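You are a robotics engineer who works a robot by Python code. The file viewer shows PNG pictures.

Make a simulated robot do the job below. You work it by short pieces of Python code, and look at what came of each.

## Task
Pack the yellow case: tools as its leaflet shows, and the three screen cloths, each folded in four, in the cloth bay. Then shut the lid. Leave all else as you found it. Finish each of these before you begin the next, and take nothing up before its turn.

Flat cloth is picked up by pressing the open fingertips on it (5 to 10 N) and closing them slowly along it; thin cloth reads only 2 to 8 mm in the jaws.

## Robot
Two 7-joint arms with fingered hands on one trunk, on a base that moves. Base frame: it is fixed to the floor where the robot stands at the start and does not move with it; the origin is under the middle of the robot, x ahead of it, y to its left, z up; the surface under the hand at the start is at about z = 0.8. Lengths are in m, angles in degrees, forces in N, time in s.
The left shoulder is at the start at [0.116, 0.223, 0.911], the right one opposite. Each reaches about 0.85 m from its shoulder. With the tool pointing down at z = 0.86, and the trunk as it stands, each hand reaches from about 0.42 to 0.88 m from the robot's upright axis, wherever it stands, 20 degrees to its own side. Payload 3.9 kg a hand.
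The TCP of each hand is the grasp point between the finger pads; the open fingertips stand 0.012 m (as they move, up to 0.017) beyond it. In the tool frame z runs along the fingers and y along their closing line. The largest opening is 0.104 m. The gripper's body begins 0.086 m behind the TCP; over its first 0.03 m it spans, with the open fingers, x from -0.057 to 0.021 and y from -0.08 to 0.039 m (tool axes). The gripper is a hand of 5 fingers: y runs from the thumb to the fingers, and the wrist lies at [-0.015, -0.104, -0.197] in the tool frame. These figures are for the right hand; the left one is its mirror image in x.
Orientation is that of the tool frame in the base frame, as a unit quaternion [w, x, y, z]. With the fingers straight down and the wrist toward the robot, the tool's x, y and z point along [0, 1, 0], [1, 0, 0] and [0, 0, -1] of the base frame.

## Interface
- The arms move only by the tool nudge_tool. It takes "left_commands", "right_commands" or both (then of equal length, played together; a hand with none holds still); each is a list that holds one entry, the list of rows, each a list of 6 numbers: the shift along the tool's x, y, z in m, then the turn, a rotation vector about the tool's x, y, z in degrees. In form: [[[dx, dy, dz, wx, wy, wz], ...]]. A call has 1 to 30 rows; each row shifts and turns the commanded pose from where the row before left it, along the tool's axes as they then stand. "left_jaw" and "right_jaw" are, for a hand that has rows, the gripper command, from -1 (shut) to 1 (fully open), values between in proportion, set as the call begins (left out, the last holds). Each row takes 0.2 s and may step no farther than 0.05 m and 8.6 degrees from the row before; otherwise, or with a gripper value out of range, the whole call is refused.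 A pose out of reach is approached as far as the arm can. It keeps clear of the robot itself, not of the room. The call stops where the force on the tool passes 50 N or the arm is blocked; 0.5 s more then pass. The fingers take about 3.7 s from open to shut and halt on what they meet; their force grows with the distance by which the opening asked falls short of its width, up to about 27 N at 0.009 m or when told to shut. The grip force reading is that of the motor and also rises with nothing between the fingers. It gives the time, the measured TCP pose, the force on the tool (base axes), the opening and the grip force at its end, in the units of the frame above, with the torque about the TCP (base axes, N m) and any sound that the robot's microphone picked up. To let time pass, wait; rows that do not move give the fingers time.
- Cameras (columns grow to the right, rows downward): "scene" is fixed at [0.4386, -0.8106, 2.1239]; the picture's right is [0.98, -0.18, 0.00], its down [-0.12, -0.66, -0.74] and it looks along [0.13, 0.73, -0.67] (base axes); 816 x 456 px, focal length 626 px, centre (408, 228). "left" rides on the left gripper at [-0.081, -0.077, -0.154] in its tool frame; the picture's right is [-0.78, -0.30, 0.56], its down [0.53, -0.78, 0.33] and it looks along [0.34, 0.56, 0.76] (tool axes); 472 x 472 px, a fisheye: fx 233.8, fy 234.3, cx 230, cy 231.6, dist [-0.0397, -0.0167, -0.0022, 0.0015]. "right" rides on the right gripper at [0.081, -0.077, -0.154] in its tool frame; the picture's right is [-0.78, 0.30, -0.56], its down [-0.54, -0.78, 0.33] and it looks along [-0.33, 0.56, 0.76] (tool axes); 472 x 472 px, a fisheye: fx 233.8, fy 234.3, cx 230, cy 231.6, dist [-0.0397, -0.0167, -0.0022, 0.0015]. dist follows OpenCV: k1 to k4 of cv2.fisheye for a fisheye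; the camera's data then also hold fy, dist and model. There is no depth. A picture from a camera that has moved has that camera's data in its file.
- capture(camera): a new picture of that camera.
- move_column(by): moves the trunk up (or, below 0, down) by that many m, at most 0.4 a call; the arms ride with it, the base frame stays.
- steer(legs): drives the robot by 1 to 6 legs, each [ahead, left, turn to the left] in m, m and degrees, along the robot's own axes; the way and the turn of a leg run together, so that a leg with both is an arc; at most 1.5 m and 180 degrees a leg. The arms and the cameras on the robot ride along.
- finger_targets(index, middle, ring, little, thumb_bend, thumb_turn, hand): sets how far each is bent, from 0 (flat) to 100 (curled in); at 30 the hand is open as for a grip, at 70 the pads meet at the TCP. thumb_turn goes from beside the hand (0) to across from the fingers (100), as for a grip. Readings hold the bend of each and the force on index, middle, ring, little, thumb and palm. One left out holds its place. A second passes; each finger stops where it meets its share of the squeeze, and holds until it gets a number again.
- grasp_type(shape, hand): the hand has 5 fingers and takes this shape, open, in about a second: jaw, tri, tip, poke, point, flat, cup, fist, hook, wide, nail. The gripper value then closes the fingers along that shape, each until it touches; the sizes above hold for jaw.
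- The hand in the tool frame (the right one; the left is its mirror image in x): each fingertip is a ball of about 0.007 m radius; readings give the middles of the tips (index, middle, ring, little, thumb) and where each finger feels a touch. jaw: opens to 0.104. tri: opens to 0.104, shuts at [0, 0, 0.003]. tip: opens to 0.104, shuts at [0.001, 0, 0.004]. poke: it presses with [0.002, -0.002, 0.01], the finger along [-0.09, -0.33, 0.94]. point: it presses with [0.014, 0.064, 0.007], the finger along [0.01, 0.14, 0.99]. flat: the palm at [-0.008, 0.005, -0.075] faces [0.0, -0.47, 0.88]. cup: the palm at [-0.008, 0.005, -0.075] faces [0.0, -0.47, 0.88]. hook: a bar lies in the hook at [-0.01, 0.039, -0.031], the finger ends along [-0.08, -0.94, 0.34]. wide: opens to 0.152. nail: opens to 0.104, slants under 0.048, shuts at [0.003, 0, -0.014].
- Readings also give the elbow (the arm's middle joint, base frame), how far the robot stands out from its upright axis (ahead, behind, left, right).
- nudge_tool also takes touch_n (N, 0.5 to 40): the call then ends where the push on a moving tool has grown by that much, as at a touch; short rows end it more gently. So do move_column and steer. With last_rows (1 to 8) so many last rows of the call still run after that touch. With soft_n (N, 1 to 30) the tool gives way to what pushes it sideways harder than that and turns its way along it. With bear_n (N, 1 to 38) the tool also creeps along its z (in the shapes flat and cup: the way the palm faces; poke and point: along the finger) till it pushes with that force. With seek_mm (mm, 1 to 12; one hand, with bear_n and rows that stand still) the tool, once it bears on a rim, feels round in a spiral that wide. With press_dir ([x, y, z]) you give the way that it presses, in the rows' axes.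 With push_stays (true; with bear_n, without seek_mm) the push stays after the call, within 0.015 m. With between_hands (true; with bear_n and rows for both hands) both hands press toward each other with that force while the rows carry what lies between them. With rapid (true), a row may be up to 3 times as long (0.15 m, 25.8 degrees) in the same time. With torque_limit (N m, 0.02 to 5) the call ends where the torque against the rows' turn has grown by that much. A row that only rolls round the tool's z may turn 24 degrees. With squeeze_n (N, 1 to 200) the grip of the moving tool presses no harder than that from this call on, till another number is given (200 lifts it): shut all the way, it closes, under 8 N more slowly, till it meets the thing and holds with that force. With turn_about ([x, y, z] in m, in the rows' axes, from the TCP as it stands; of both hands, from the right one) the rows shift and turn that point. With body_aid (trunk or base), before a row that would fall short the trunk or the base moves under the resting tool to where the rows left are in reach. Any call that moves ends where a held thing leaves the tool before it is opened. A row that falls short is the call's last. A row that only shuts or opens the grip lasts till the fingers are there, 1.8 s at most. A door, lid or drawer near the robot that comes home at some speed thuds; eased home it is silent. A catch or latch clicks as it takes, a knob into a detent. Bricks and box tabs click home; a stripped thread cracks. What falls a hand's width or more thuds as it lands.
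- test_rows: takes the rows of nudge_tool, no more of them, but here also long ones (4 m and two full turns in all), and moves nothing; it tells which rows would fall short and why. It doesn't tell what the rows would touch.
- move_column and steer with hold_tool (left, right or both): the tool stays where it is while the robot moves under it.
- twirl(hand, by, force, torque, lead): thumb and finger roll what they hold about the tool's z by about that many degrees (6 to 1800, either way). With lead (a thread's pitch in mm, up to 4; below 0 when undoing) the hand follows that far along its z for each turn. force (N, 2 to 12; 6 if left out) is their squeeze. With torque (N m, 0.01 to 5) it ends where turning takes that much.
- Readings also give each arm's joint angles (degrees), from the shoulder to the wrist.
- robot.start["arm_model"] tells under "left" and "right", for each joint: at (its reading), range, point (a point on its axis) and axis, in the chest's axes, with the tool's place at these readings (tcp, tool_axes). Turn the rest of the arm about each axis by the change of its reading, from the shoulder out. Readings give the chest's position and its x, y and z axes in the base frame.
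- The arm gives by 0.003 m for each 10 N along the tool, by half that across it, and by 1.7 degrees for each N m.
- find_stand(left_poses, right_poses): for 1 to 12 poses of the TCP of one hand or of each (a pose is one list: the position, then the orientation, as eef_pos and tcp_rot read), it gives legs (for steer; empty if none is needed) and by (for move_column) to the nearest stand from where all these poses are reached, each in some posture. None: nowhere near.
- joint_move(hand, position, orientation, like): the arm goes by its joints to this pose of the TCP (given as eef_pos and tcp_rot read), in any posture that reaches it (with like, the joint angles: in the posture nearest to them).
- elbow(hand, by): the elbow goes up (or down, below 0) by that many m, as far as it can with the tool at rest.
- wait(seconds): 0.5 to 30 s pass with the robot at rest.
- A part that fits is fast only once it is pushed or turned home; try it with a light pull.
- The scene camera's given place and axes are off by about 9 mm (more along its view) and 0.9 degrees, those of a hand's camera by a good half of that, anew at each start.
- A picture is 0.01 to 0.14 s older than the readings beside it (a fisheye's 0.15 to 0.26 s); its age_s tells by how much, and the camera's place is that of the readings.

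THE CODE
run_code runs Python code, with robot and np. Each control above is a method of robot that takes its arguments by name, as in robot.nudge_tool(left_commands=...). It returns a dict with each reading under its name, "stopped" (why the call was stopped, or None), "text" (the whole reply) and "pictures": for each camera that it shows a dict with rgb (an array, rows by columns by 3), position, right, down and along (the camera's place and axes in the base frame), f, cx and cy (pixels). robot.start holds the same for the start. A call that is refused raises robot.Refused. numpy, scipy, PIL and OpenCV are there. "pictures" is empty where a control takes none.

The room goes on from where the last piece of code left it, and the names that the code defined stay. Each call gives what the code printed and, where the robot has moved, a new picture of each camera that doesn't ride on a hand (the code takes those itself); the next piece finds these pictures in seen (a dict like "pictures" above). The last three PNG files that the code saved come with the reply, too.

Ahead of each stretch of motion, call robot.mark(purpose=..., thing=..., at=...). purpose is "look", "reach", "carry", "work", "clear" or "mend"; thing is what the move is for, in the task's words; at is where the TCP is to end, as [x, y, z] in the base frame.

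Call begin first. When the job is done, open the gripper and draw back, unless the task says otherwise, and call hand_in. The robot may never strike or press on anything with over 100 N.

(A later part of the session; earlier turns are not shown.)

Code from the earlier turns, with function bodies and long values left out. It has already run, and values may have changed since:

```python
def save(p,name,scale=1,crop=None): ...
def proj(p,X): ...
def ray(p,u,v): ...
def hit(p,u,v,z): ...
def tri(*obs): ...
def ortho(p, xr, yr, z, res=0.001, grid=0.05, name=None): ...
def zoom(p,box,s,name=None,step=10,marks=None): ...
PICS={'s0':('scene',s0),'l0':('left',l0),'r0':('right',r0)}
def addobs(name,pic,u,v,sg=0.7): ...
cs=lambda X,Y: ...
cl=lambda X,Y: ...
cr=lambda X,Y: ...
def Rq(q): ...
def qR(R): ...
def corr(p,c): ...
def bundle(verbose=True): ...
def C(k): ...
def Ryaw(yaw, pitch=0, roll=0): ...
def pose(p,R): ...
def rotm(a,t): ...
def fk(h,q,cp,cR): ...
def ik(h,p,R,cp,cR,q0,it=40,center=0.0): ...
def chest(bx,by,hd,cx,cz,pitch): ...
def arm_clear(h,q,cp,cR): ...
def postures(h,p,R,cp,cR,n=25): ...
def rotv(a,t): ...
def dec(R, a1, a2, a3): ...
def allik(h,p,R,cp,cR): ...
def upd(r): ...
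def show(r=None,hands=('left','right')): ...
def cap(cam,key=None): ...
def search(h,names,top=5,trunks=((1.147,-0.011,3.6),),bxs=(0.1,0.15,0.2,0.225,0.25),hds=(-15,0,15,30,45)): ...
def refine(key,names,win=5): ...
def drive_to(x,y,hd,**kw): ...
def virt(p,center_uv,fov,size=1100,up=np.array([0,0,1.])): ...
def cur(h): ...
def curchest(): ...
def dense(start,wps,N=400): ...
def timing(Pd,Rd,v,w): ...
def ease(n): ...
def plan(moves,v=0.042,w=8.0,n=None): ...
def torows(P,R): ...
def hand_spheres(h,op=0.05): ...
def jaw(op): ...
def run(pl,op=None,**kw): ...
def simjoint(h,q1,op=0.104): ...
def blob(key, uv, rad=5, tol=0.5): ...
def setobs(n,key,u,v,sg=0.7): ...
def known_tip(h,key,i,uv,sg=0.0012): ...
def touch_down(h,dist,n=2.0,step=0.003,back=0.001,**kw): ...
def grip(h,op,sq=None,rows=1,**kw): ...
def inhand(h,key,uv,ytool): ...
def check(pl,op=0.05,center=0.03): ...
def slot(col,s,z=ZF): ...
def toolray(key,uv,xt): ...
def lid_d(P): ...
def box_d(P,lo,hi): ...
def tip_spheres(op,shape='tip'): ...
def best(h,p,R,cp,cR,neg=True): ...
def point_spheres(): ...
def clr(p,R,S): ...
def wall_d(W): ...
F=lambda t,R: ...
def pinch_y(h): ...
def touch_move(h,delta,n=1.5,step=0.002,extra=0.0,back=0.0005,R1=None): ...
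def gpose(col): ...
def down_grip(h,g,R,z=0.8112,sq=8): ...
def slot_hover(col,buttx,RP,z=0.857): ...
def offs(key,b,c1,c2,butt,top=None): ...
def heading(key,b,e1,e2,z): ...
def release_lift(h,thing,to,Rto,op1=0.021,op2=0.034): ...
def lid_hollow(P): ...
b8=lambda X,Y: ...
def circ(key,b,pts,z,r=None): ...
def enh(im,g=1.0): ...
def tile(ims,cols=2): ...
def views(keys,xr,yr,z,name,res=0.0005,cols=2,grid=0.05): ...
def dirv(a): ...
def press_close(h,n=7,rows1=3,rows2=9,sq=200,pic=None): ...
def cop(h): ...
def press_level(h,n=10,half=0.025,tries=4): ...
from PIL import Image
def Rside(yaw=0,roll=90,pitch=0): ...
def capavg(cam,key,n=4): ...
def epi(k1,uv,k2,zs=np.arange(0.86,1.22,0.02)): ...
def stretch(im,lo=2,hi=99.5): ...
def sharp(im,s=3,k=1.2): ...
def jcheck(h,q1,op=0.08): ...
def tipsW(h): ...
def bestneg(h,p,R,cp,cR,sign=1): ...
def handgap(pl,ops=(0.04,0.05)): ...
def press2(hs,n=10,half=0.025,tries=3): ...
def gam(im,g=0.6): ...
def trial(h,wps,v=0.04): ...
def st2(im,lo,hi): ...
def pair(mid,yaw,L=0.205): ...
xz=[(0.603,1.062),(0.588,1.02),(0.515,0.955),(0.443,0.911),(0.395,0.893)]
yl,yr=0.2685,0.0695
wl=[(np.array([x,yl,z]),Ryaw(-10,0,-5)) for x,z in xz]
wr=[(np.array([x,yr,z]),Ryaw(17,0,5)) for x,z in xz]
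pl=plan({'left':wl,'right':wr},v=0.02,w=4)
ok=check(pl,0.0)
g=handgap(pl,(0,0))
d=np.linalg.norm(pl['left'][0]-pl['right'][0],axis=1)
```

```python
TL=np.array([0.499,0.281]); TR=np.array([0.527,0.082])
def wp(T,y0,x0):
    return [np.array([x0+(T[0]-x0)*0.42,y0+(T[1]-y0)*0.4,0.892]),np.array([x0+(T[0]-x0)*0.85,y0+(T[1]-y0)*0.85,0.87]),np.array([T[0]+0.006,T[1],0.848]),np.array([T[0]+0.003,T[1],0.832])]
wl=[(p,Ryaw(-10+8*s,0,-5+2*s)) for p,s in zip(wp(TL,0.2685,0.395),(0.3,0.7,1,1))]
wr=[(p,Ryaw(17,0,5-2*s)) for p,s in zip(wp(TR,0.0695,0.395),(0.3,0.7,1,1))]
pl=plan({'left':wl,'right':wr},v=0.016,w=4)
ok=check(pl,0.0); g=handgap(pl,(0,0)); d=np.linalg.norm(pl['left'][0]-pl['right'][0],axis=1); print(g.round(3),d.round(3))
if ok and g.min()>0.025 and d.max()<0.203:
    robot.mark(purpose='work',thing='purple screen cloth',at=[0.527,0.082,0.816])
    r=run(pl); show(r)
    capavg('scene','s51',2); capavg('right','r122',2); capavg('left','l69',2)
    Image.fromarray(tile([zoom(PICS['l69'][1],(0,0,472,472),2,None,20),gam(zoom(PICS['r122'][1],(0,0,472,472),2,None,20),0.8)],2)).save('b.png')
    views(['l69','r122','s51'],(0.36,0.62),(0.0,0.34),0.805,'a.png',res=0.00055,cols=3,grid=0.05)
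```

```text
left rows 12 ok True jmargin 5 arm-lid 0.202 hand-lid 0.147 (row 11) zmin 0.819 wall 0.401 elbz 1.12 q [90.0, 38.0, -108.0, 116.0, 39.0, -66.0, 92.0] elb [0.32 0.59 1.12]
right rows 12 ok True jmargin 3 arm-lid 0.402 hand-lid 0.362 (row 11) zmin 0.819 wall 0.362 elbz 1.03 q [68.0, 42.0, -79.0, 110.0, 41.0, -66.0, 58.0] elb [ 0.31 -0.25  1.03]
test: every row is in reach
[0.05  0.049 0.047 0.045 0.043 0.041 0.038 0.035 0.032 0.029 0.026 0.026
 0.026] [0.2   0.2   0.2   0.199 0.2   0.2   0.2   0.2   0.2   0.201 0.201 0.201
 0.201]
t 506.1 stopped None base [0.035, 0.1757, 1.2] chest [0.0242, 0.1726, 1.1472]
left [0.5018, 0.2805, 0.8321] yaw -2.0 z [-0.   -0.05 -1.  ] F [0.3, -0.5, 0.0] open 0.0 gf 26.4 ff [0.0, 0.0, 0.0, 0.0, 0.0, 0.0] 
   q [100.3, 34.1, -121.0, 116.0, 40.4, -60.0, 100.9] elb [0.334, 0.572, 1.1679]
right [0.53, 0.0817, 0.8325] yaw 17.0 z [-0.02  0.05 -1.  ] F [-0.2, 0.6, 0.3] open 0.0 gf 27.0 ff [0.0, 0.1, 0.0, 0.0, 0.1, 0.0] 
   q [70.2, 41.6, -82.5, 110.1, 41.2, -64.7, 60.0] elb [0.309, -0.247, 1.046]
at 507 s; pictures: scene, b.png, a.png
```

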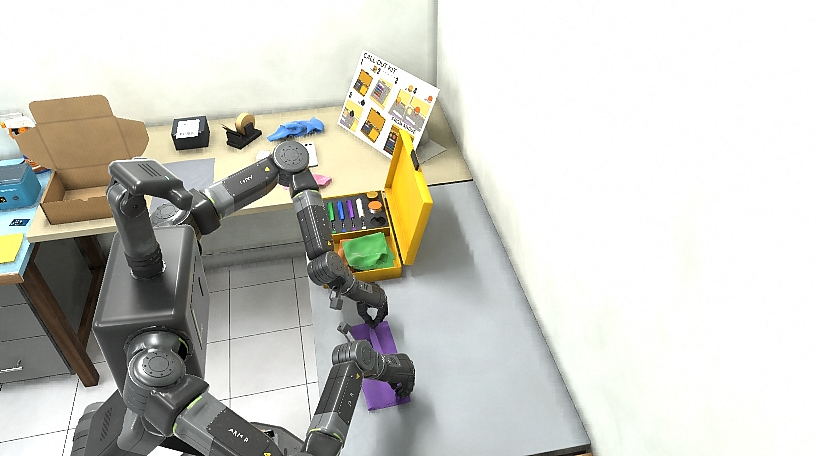

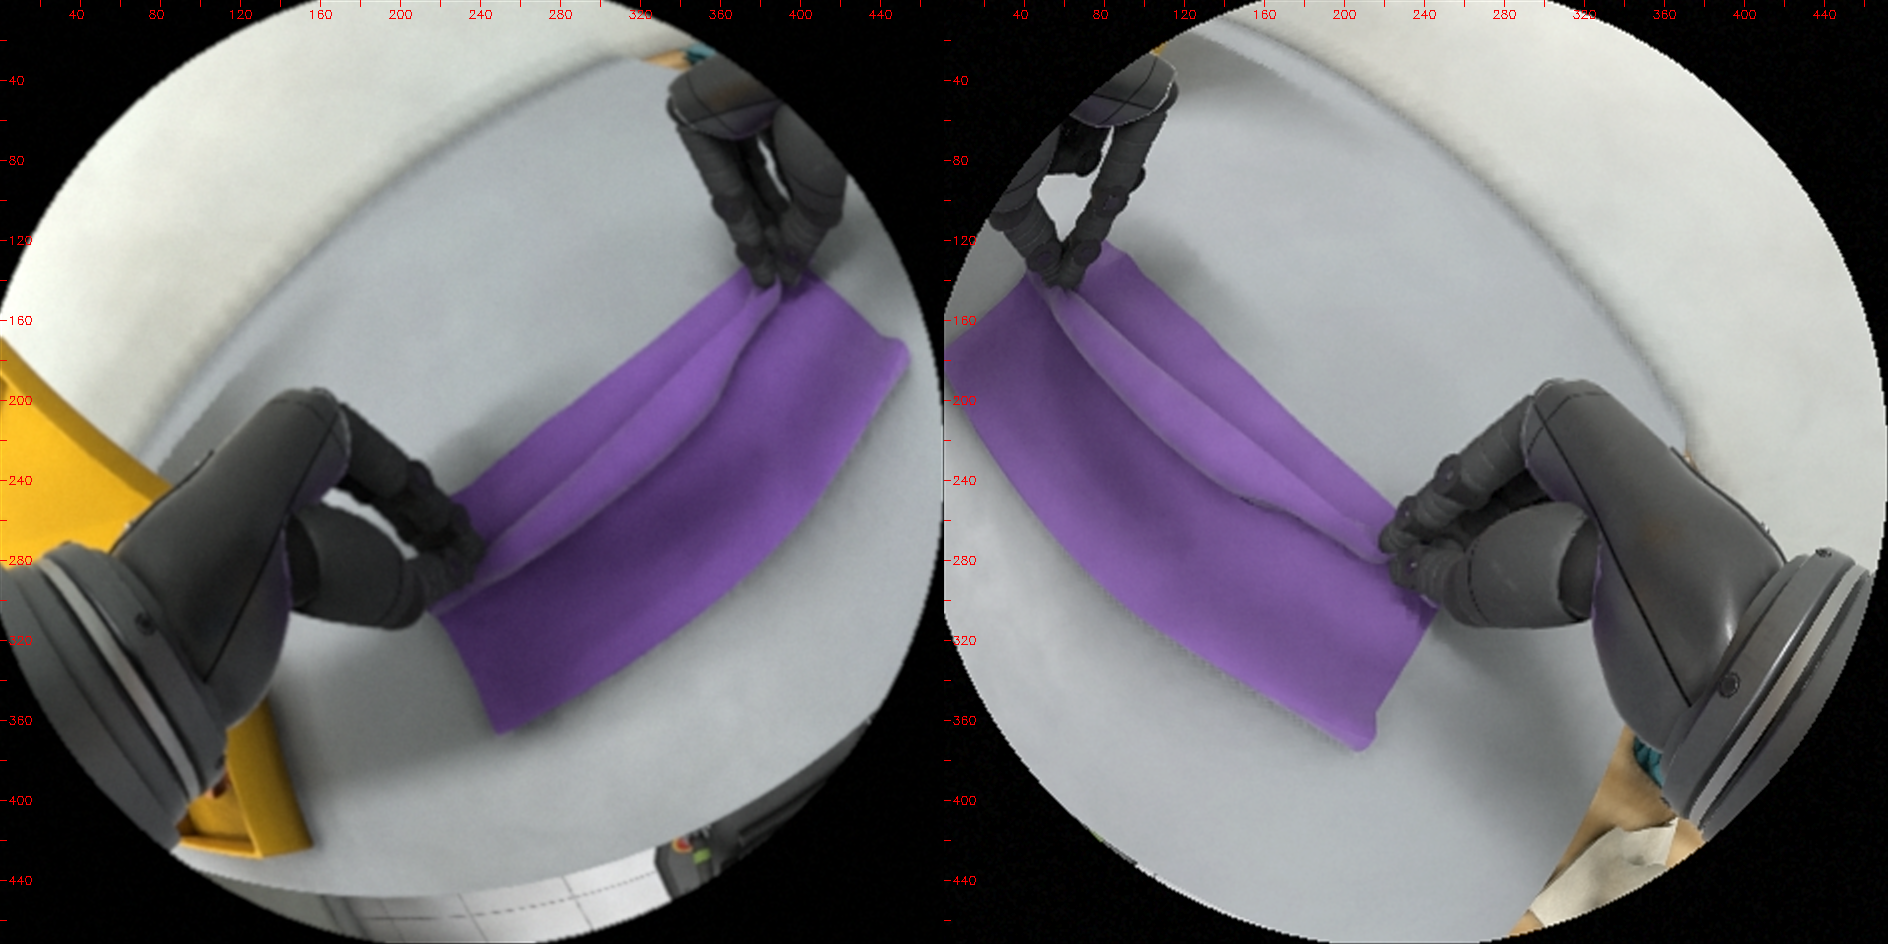

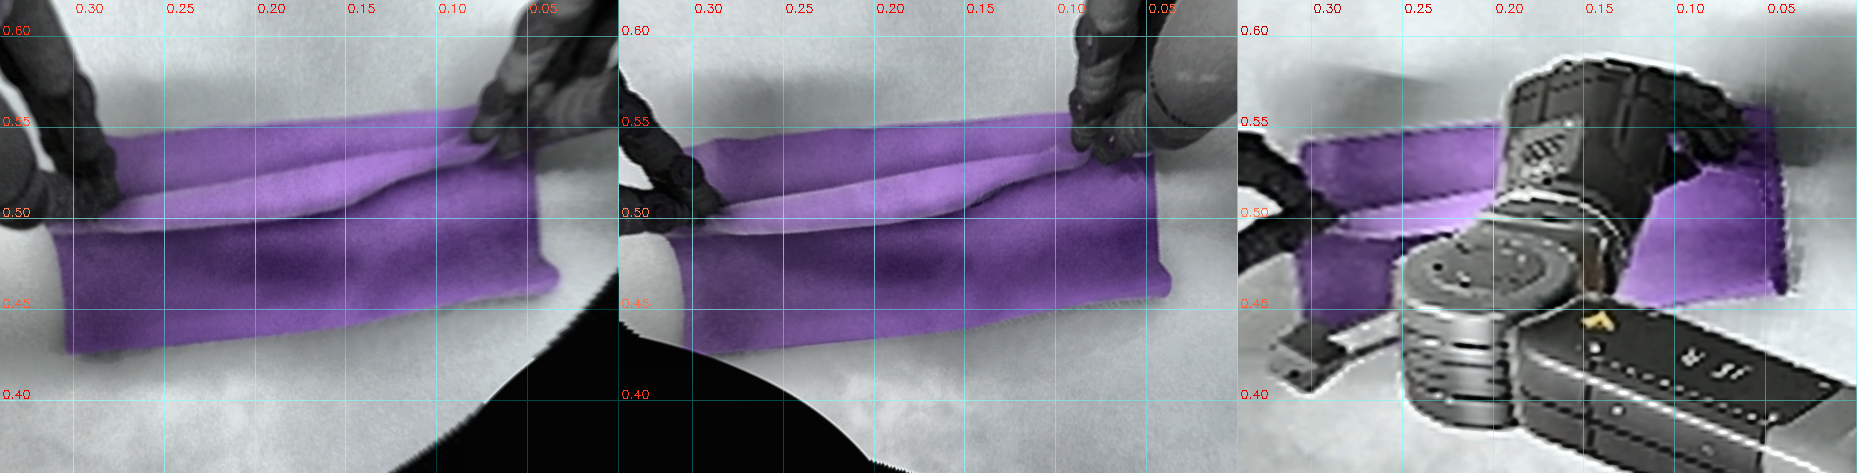

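```python
pl=plan({'left':[(np.array([0.500,0.281,0.8150]),Ryaw(0,0,-2))],'right':[(np.array([0.520,0.081,0.8150]),Ryaw(16,0,2))]},n=4)
print(handgap(pl,(0,0)).round(3))
robot.mark(purpose='work',thing='purple screen cloth',at=[0.520,0.081,0.815])
r=run(pl); show(r)
pl=plan({'left':[(cur('left')[0]+np.array([0.003,0.002,-0.0005]),cur('left')[1])],'right':[(cur('right')[0]+np.array([0.003,-0.003,-0.0005]),cur('right')[1])]},n=8)
r=run(pl,0.038); show(r)
capavg('scene','s52',2); capavg('right','r123',2); capavg('left','l70',2)
Image.fromarray(tile([zoom(PICS['l70'][1],(0,0,472,472),2,None,20),gam(zoom(PICS['r123'][1],(0,0,472,472),2,None,20),0.8)],2)).save('b.png')
views(['l70','r123','s52'],(0.36,0.62),(0.0,0.34),0.805,'a.png',res=0.00055,cols=3,grid=0.05)
```

```text
[0.026 0.024 0.02  0.017 0.015]
t 508.1 stopped None base [0.035, 0.1756, 1.2] chest [0.0237, 0.1724, 1.1472]
left [0.5004, 0.2808, 0.8152] yaw -0.2 z [ 0.   -0.04 -1.  ] F [0.3, -1.9, 2.6] open 0.0 gf 26.6 ff [0.1, 0.1, 0.0, 0.0, 0.1, 0.0] 
   q [97.6, 32.9, -121.0, 114.9, 38.1, -61.9, 103.3] elb [0.339, 0.566, 1.155]
right [0.52, 0.0816, 0.8162] yaw 16.3 z [-0.01  0.03 -1.  ] F [0.2, 0.9, 2.3] open 0.0 gf 26.9 ff [0.0, 0.1, 0.0, 0.1, 0.1, 0.0] 
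   q [68.0, 41.3, -83.3, 111.1, 37.3, -65.5, 62.4] elb [0.306, -0.246, 1.036]
t 511.7 stopped None base [0.035, 0.1757, 1.2] chest [0.0237, 0.1724, 1.1473]
left [0.5031, 0.2832, 0.815] yaw -0.2 z [-0.   -0.04 -1.  ] F [0.1, -0.9, 3.0] open 0.0364 gf 0.0 ff [0.1, 0.0, 0.1, 0.0, 0.1, 0.0] 
   q [97.6, 33.2, -121.1, 114.4, 38.3, -61.4, 102.7] elb [0.338, 0.567, 1.155]
right [0.5229, 0.0786, 0.8146] yaw 16.3 z [-0.01  0.03 -1.  ] F [-0.2, 0.0, 1.3] open 0.038 gf 0.1 ff [0.0, 0.0, 0.0, 0.0, 0.0, 0.0] 
   q [67.9, 41.6, -83.3, 110.5, 37.5, -64.9, 61.9] elb [0.305, -0.247, 1.036]
at 512 s; pictures: scene, b.png, a.png
```

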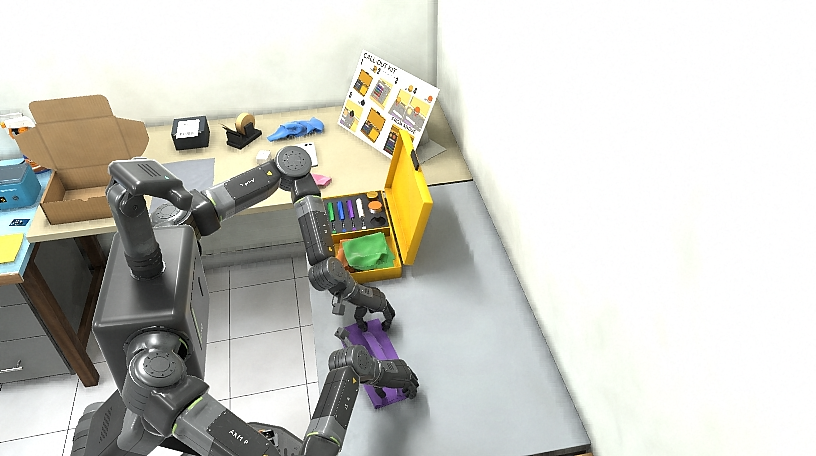

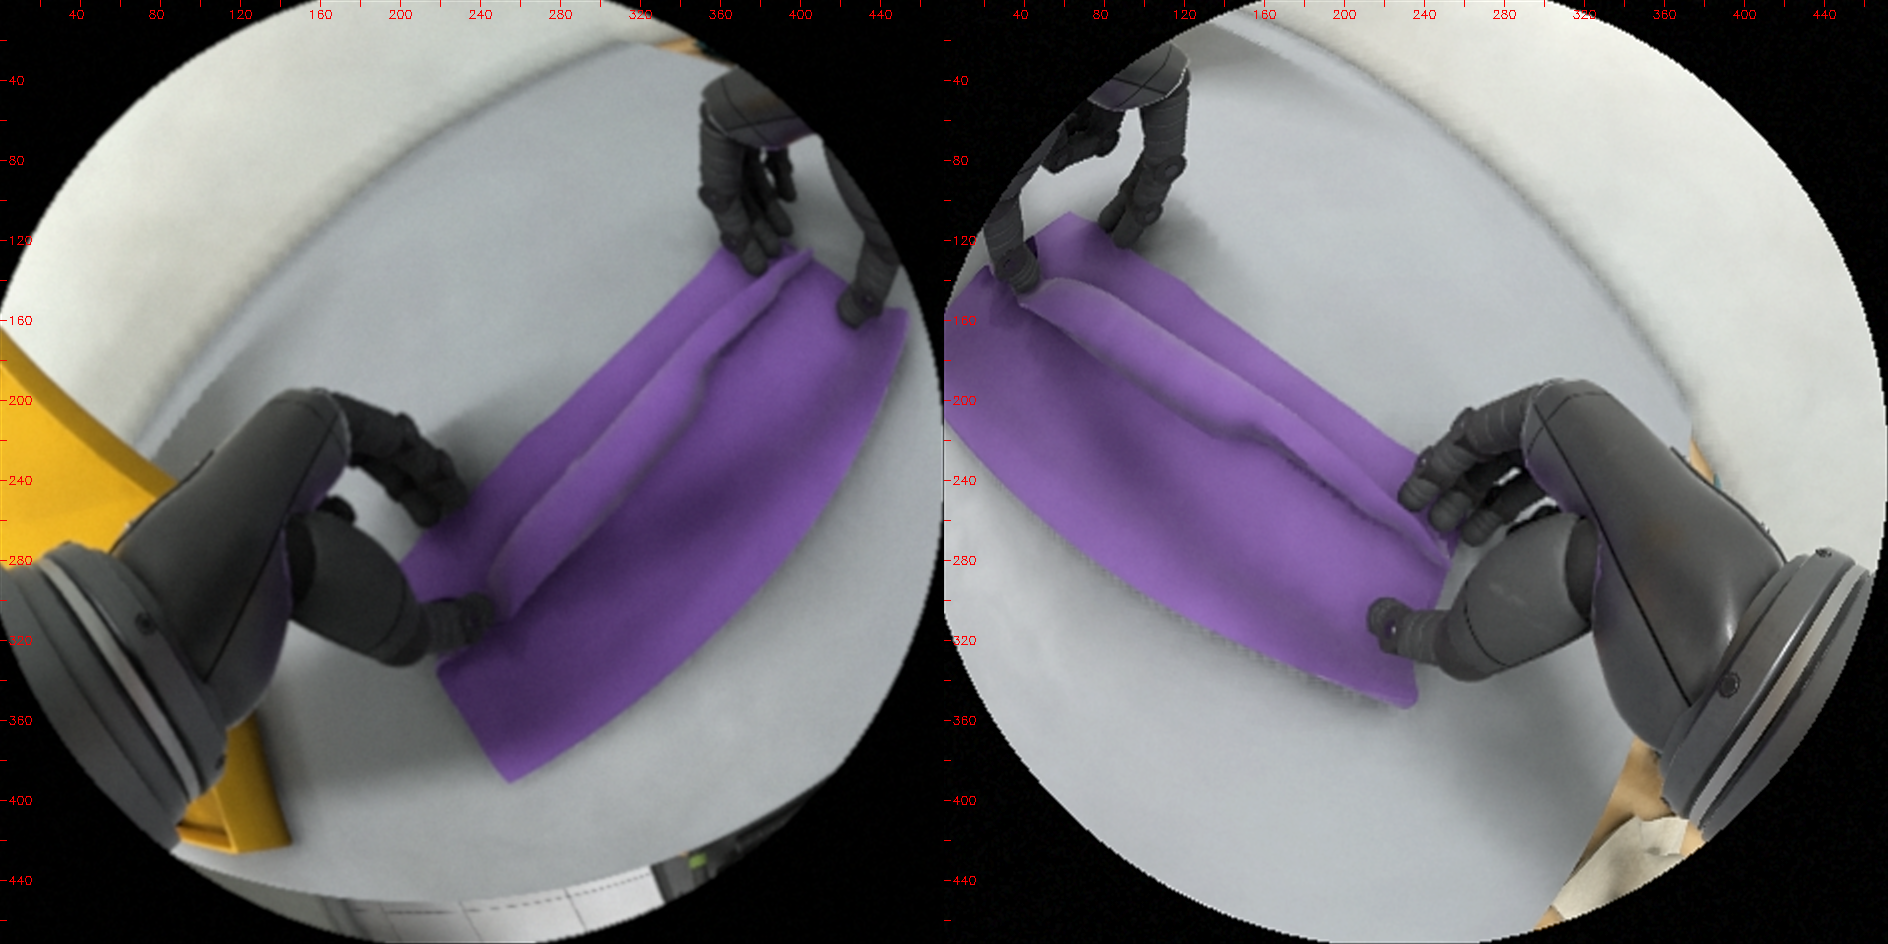

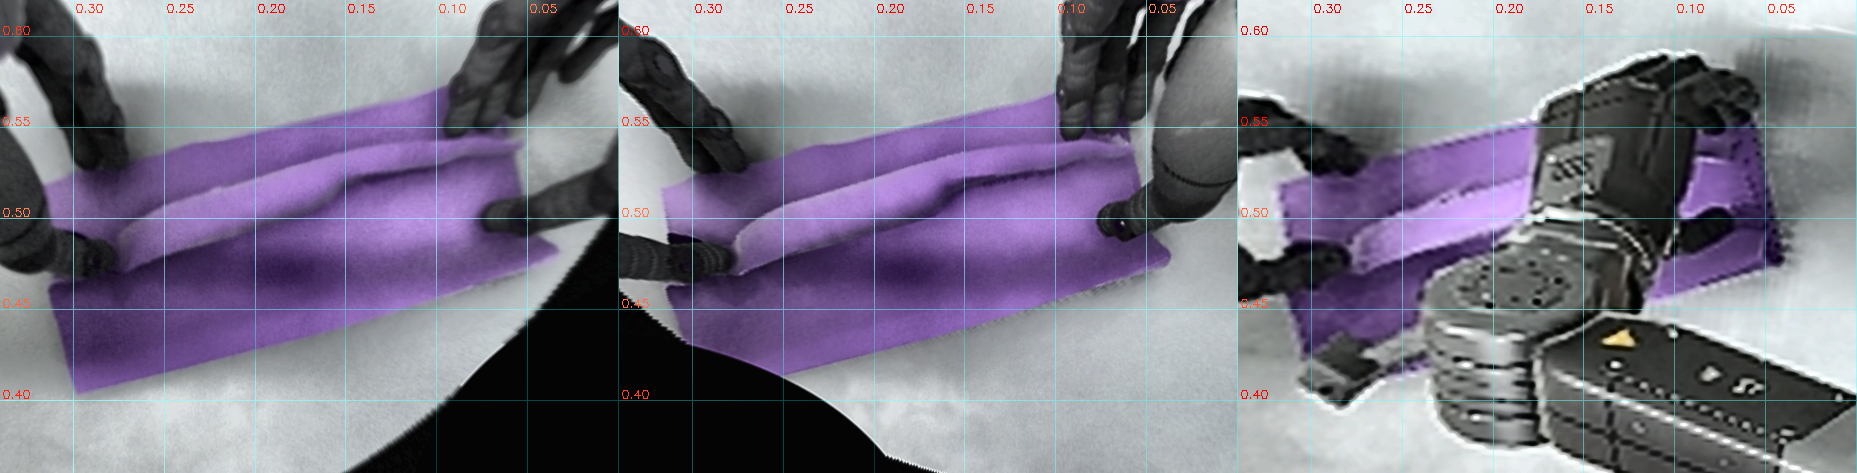

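```python
capavg('scene','s52',6); capavg('right','r123',6); capavg('left','l70',6)
Image.fromarray(gam(zoom(PICS['r123'][1],(0,90,280,330),6.5,None,10),0.8)).save('a.png')
Image.fromarray(gam(zoom(PICS['l70'][1],(180,100,460,350),6,None,10),0.8)).save('b.png')
Image.fromarray(gam(zoom(PICS['s52'][1],(335,310,425,415),11,None,10),0.8)).save('c.png')
```

```text
at 512 s; pictures: a.png, b.png, c.png
```

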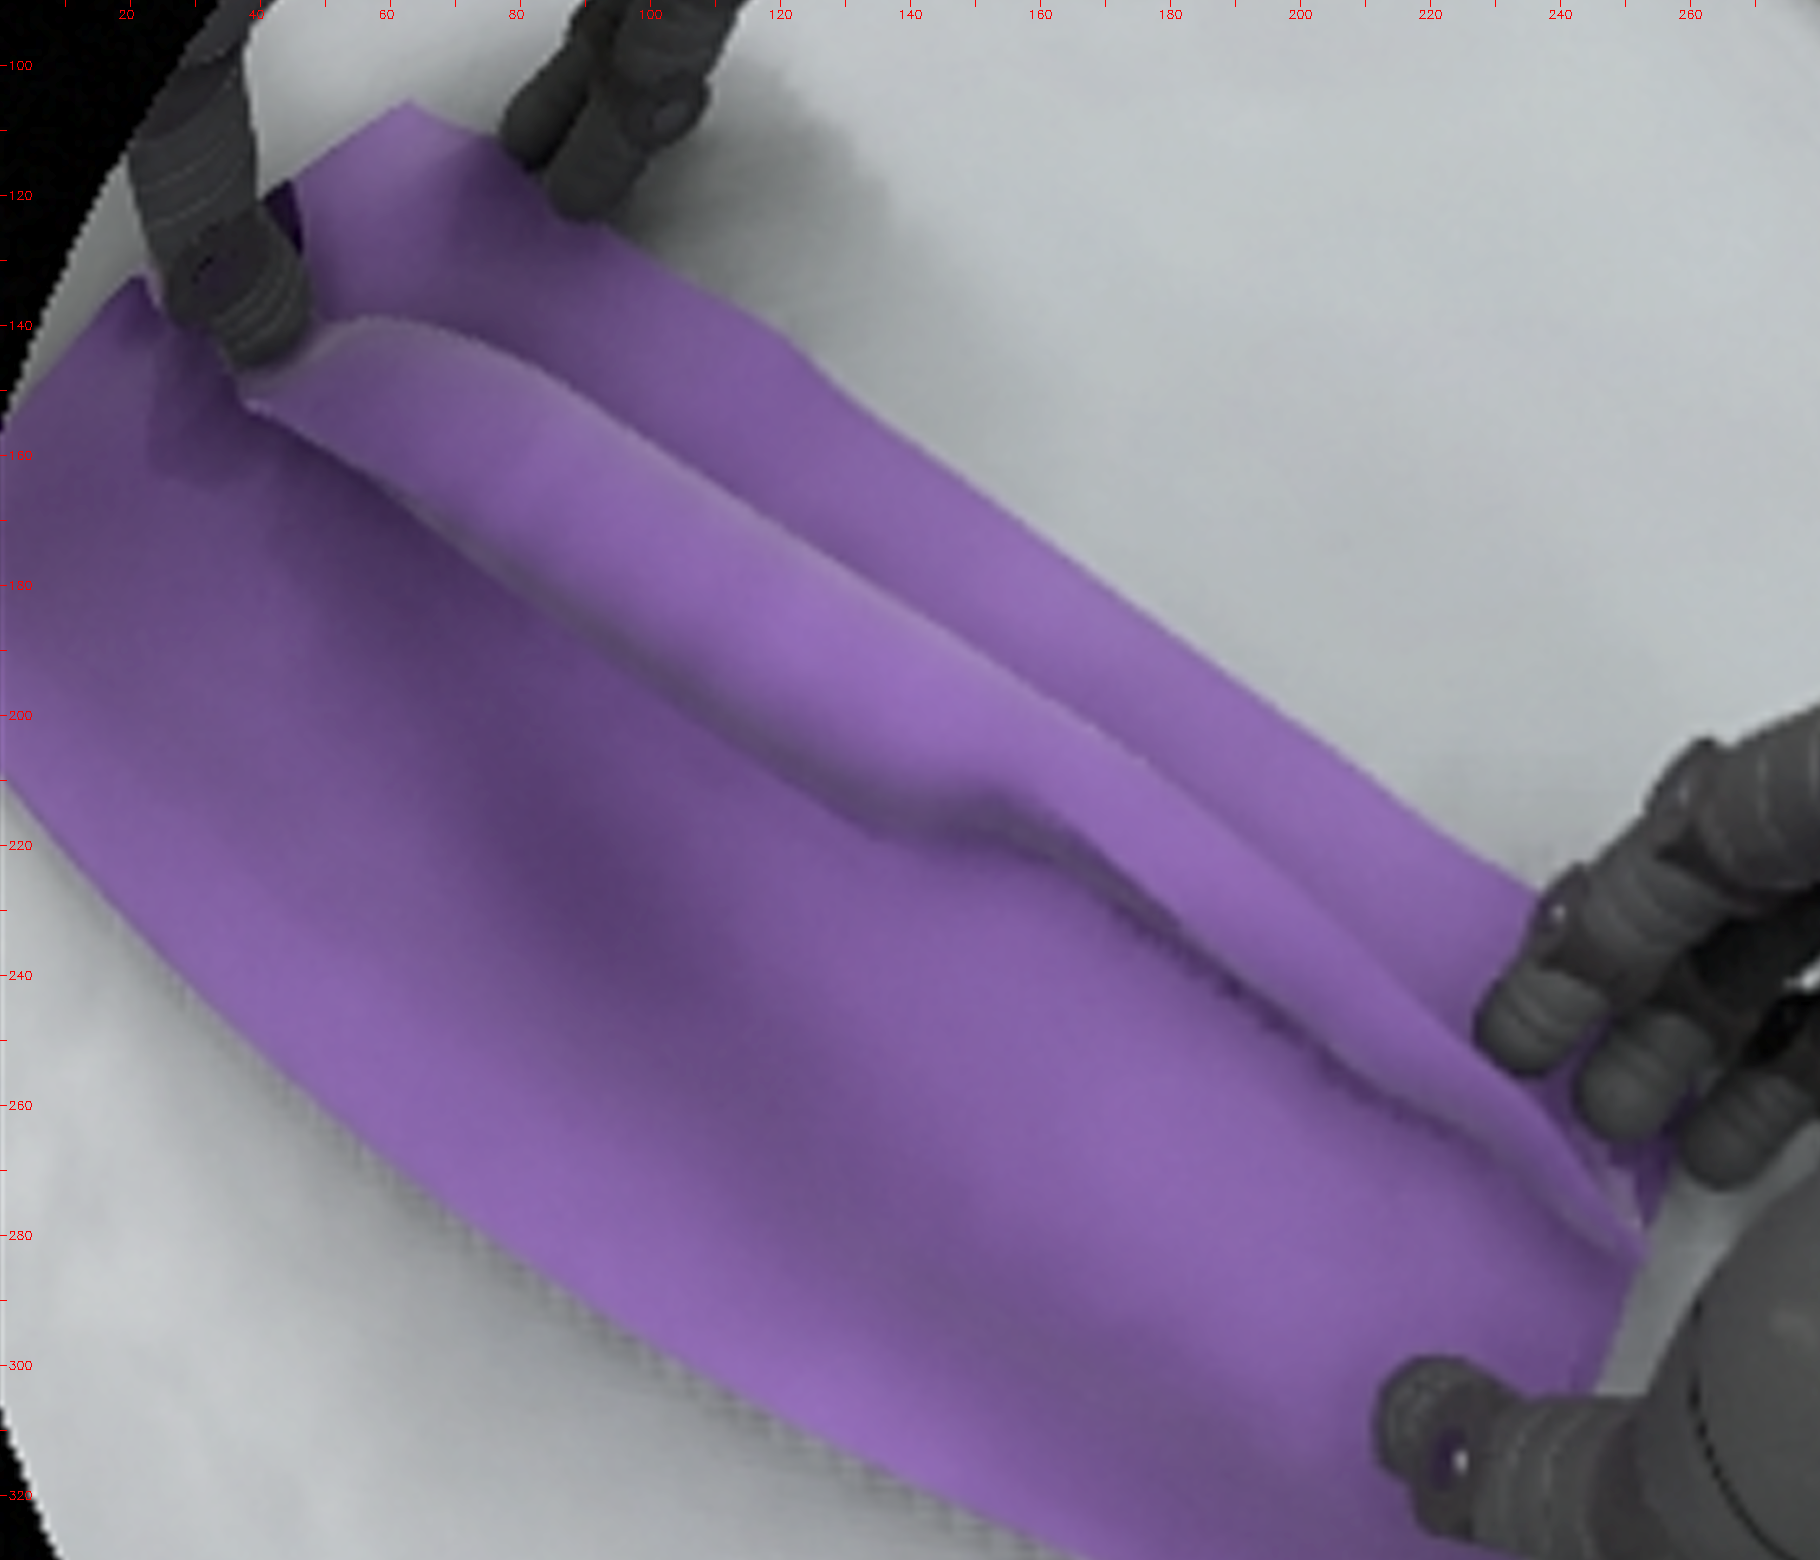

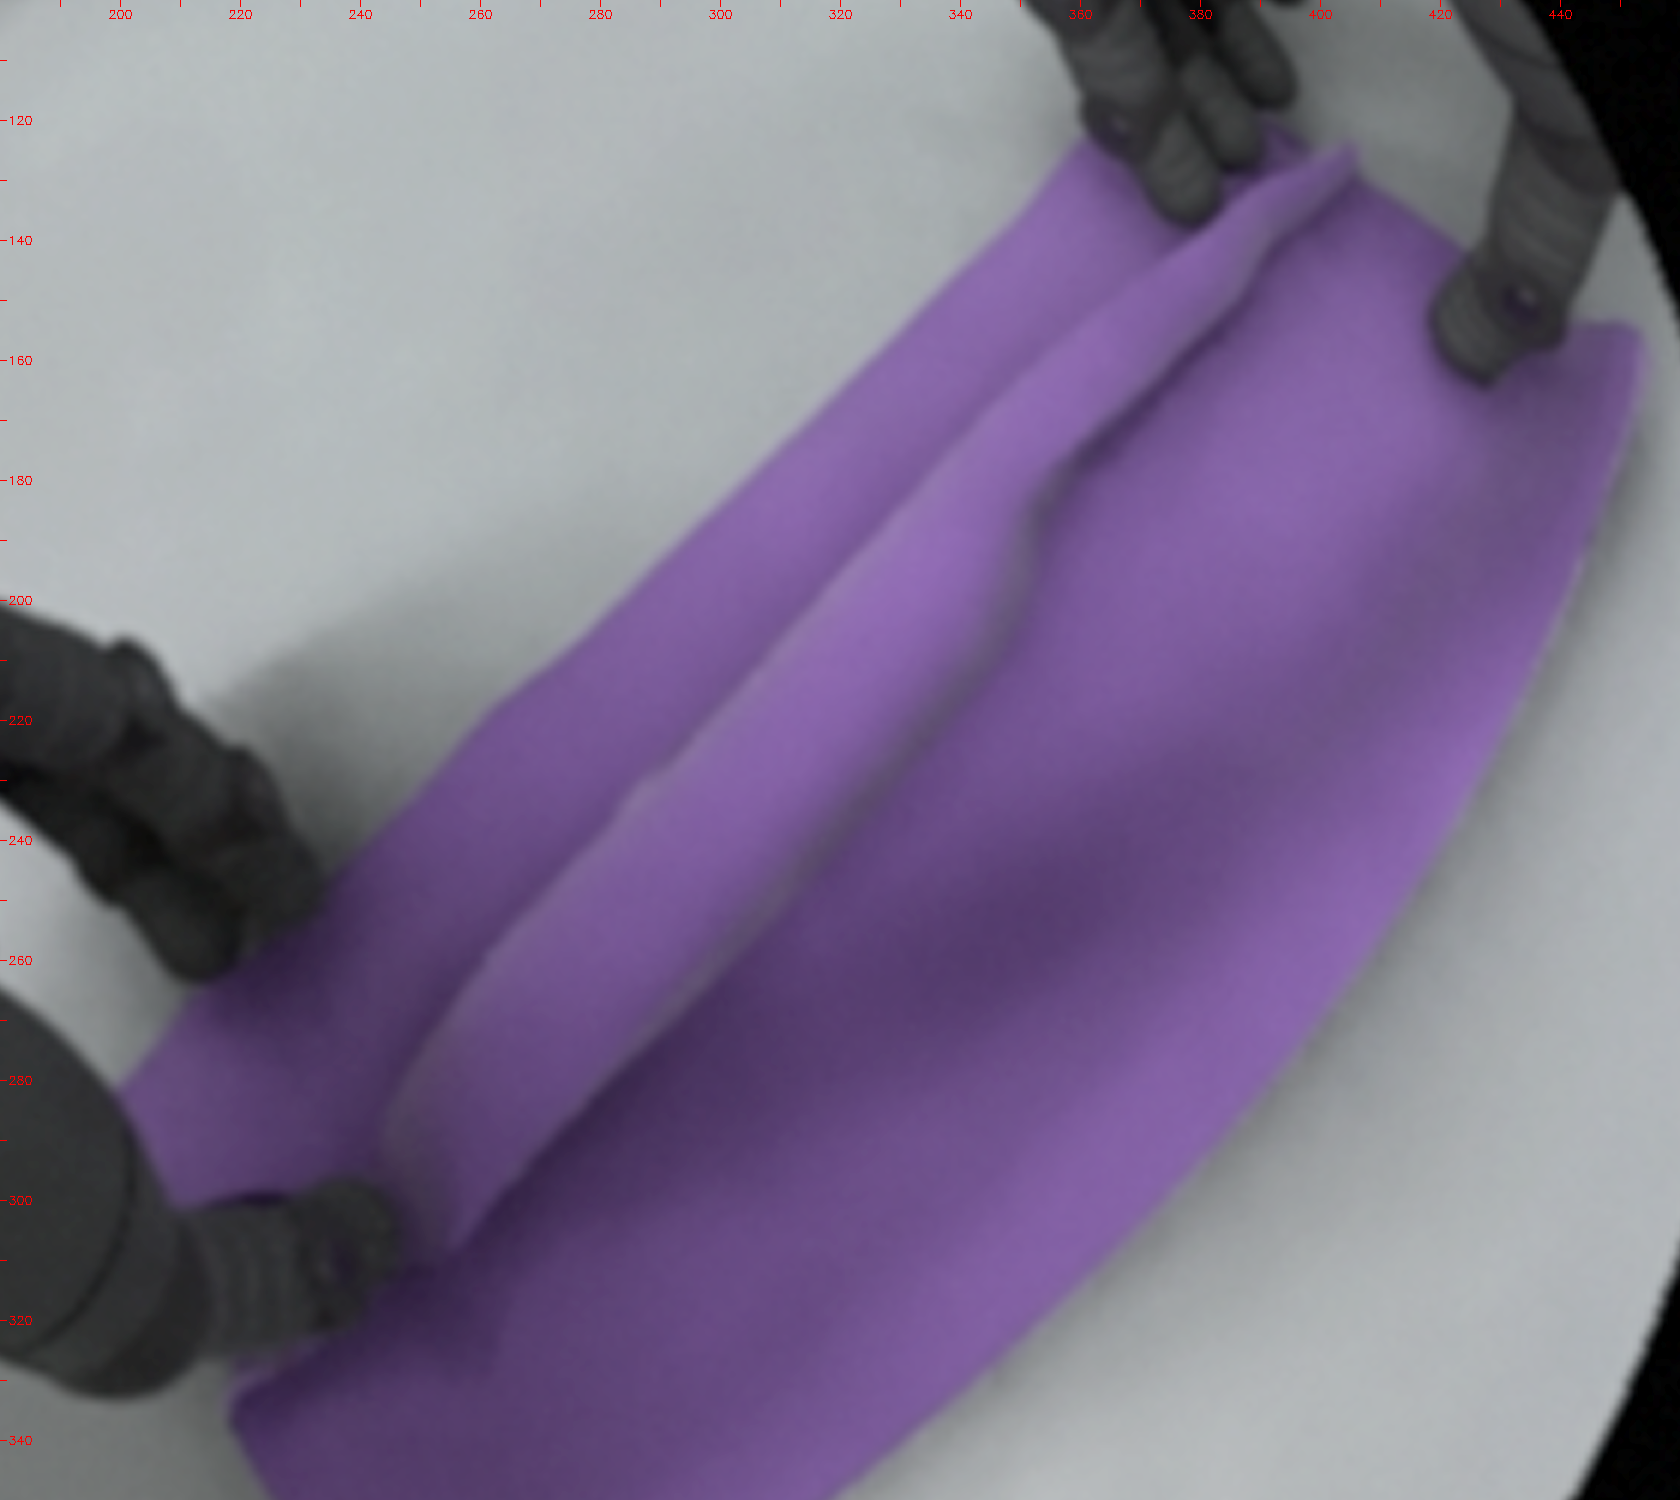

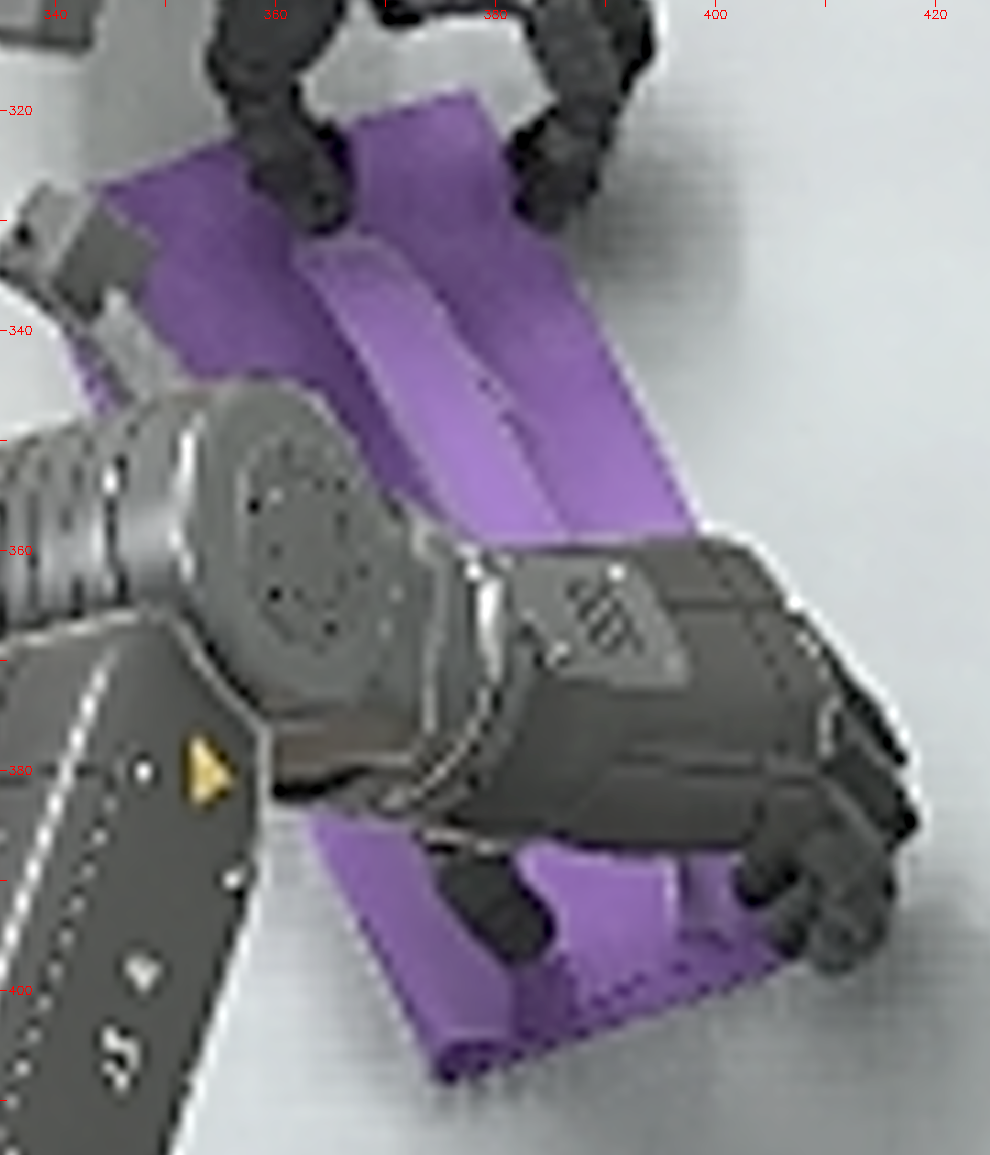

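```python
pL,RL=cur('left'); pR,RR=cur('right')
pl=plan({'left':[(pL+np.array([0.001,0.002,0.02]),Ryaw(-2,0,-2)),(pL+np.array([0.002,0.004,0.05]),Ryaw(-12,0,-2))],'right':[(pR+np.array([0.001,-0.004,0.02]),RR),(pR+np.array([0.002,-0.02,0.05]),Ryaw(16,0,2))]},v=0.015,w=3)
g=handgap(pl,(0.038,0.038)); print(g.round(3))
robot.mark(purpose='clear',thing='purple screen cloth',at=(pL+np.array([0.002,0.004,0.05])).round(3).tolist())
r=run(pl); show(r)
capavg('scene','s53',4); capavg('right','r124',4); capavg('left','l71',4)
Image.fromarray(tile([zoom(PICS['l71'][1],(0,0,472,472),2,None,20),gam(zoom(PICS['r124'][1],(0,0,472,472),2,None,20),0.8)],2)).save('b.png')
views(['l71','r124','s53'],(0.36,0.62),(0.0,0.34),0.805,'a.png',res=0.00055,cols=3,grid=0.05)
```

```text
[0.022 0.024 0.028 0.035 0.044 0.053 0.061 0.065]
t 513.8 stopped None base [0.035, 0.1757, 1.2] chest [0.0242, 0.1726, 1.1468]
left [0.5051, 0.2874, 0.864] yaw -11.6 z [-0.01 -0.03 -1.  ] F [0.0, -0.4, -0.2] open 0.0359 gf 0.0 ff [0.1, 0.0, 0.1, 0.1, 0.1, 0.0] 
   q [106.9, 37.3, -122.6, 117.0, 46.6, -52.4, 88.0] elb [0.32, 0.587, 1.197]
right [0.5249, 0.0582, 0.8644] yaw 15.7 z [-0.01  0.03 -1.  ] F [-0.2, -0.1, 0.1] open 0.0377 gf 0.0 ff [0.1, 0.1, 0.0, 0.0, 0.0, 0.0] 
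   q [73.2, 45.7, -80.8, 114.4, 44.9, -68.0, 59.3] elb [0.3, -0.265, 1.063]
at 514 s; pictures: scene, b.png, a.png
```

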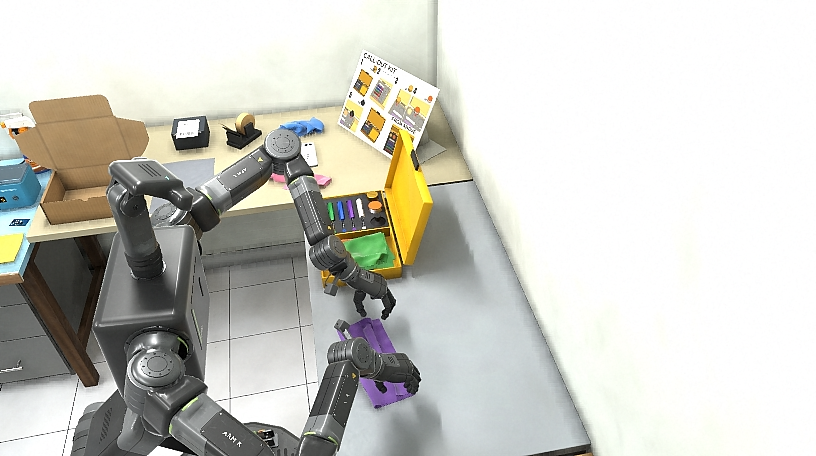

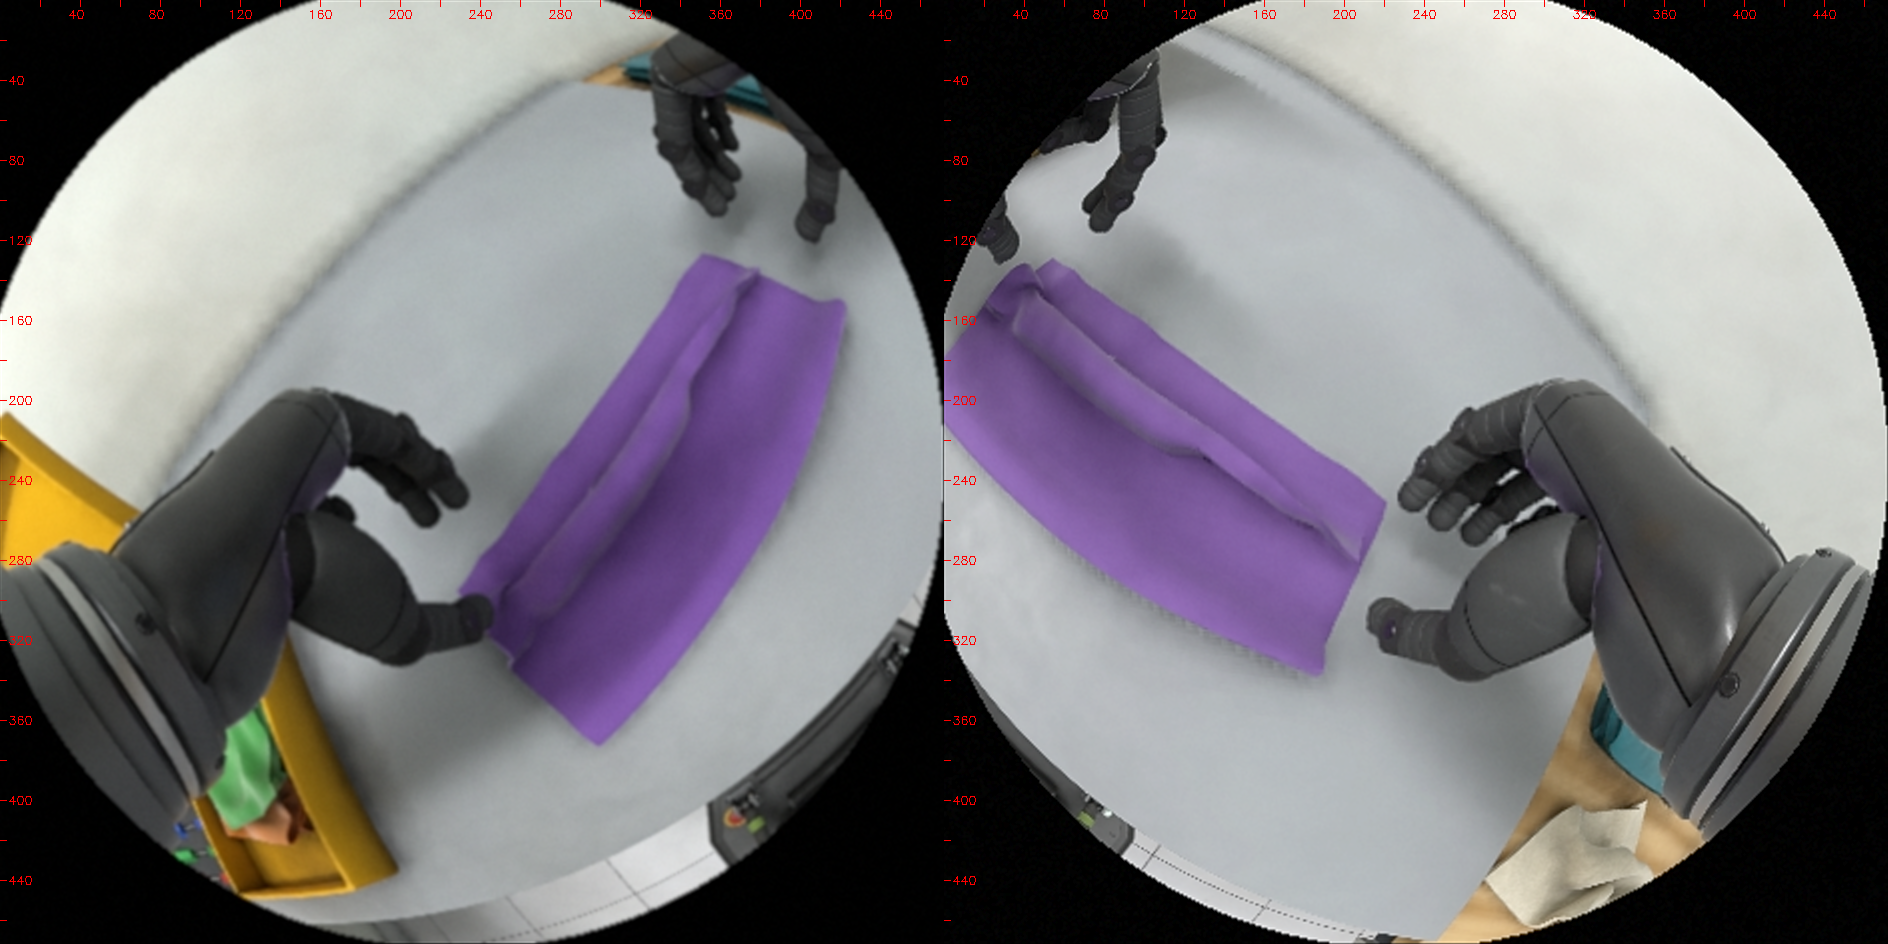

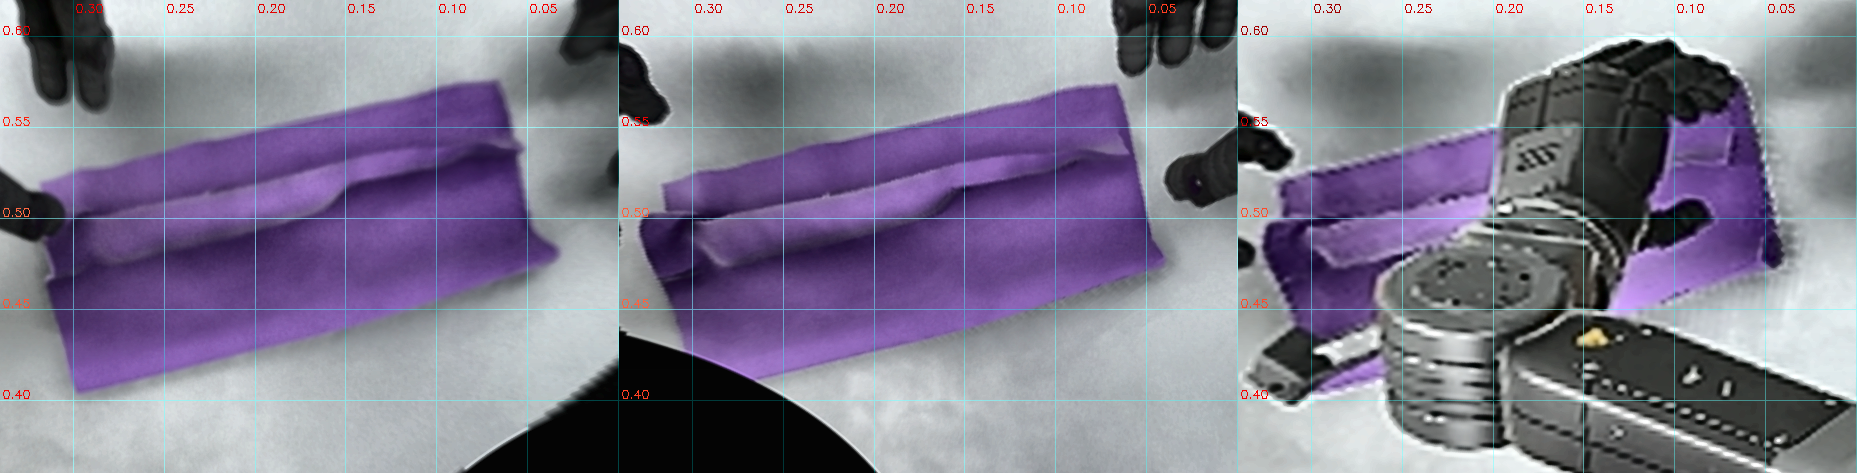

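```python
capavg('scene','s53',8); capavg('right','r124',8); capavg('left','l71',8)
def st3(im,lo=1,hi=85):
    f=im.astype(float); g=f[...,2]*0.5+f[...,0]*0.5; m=(f[...,2]-f[...,1])>25; a,b=np.percentile(g[m],0.5),np.percentile(g[m],99.8)
    return np.repeat(np.clip((g-a)/(b-a)*255,0,255)[...,None],3,2).astype(np.uint8)
A=zoom(PICS['r124'][1],(10,120,110,200),9,None,10); B=zoom(PICS['r124'][1],(135,215,235,295),9,None,10)
Image.fromarray(np.vstack([np.hstack([A,B]),np.hstack([st3(A),st3(B)])])).save('a.png')
A=zoom(PICS['l71'][1],(220,260,320,340),9,None,10); B=zoom(PICS['l71'][1],(315,115,415,195),9,None,10)
Image.fromarray(np.vstack([np.hstack([A,B]),np.hstack([st3(A),st3(B)])])).save('b.png')
A=zoom(PICS['s53'][1],(345,310,405,358),15,None,10); B=zoom(PICS['s53'][1],(360,368,420,416),15,None,10)
Image.fromarray(np.vstack([np.hstack([A,B]),np.hstack([st3(A),st3(B)])])).save('c.png')
```

```text
at 514 s; pictures: a.png, b.png, c.png
```

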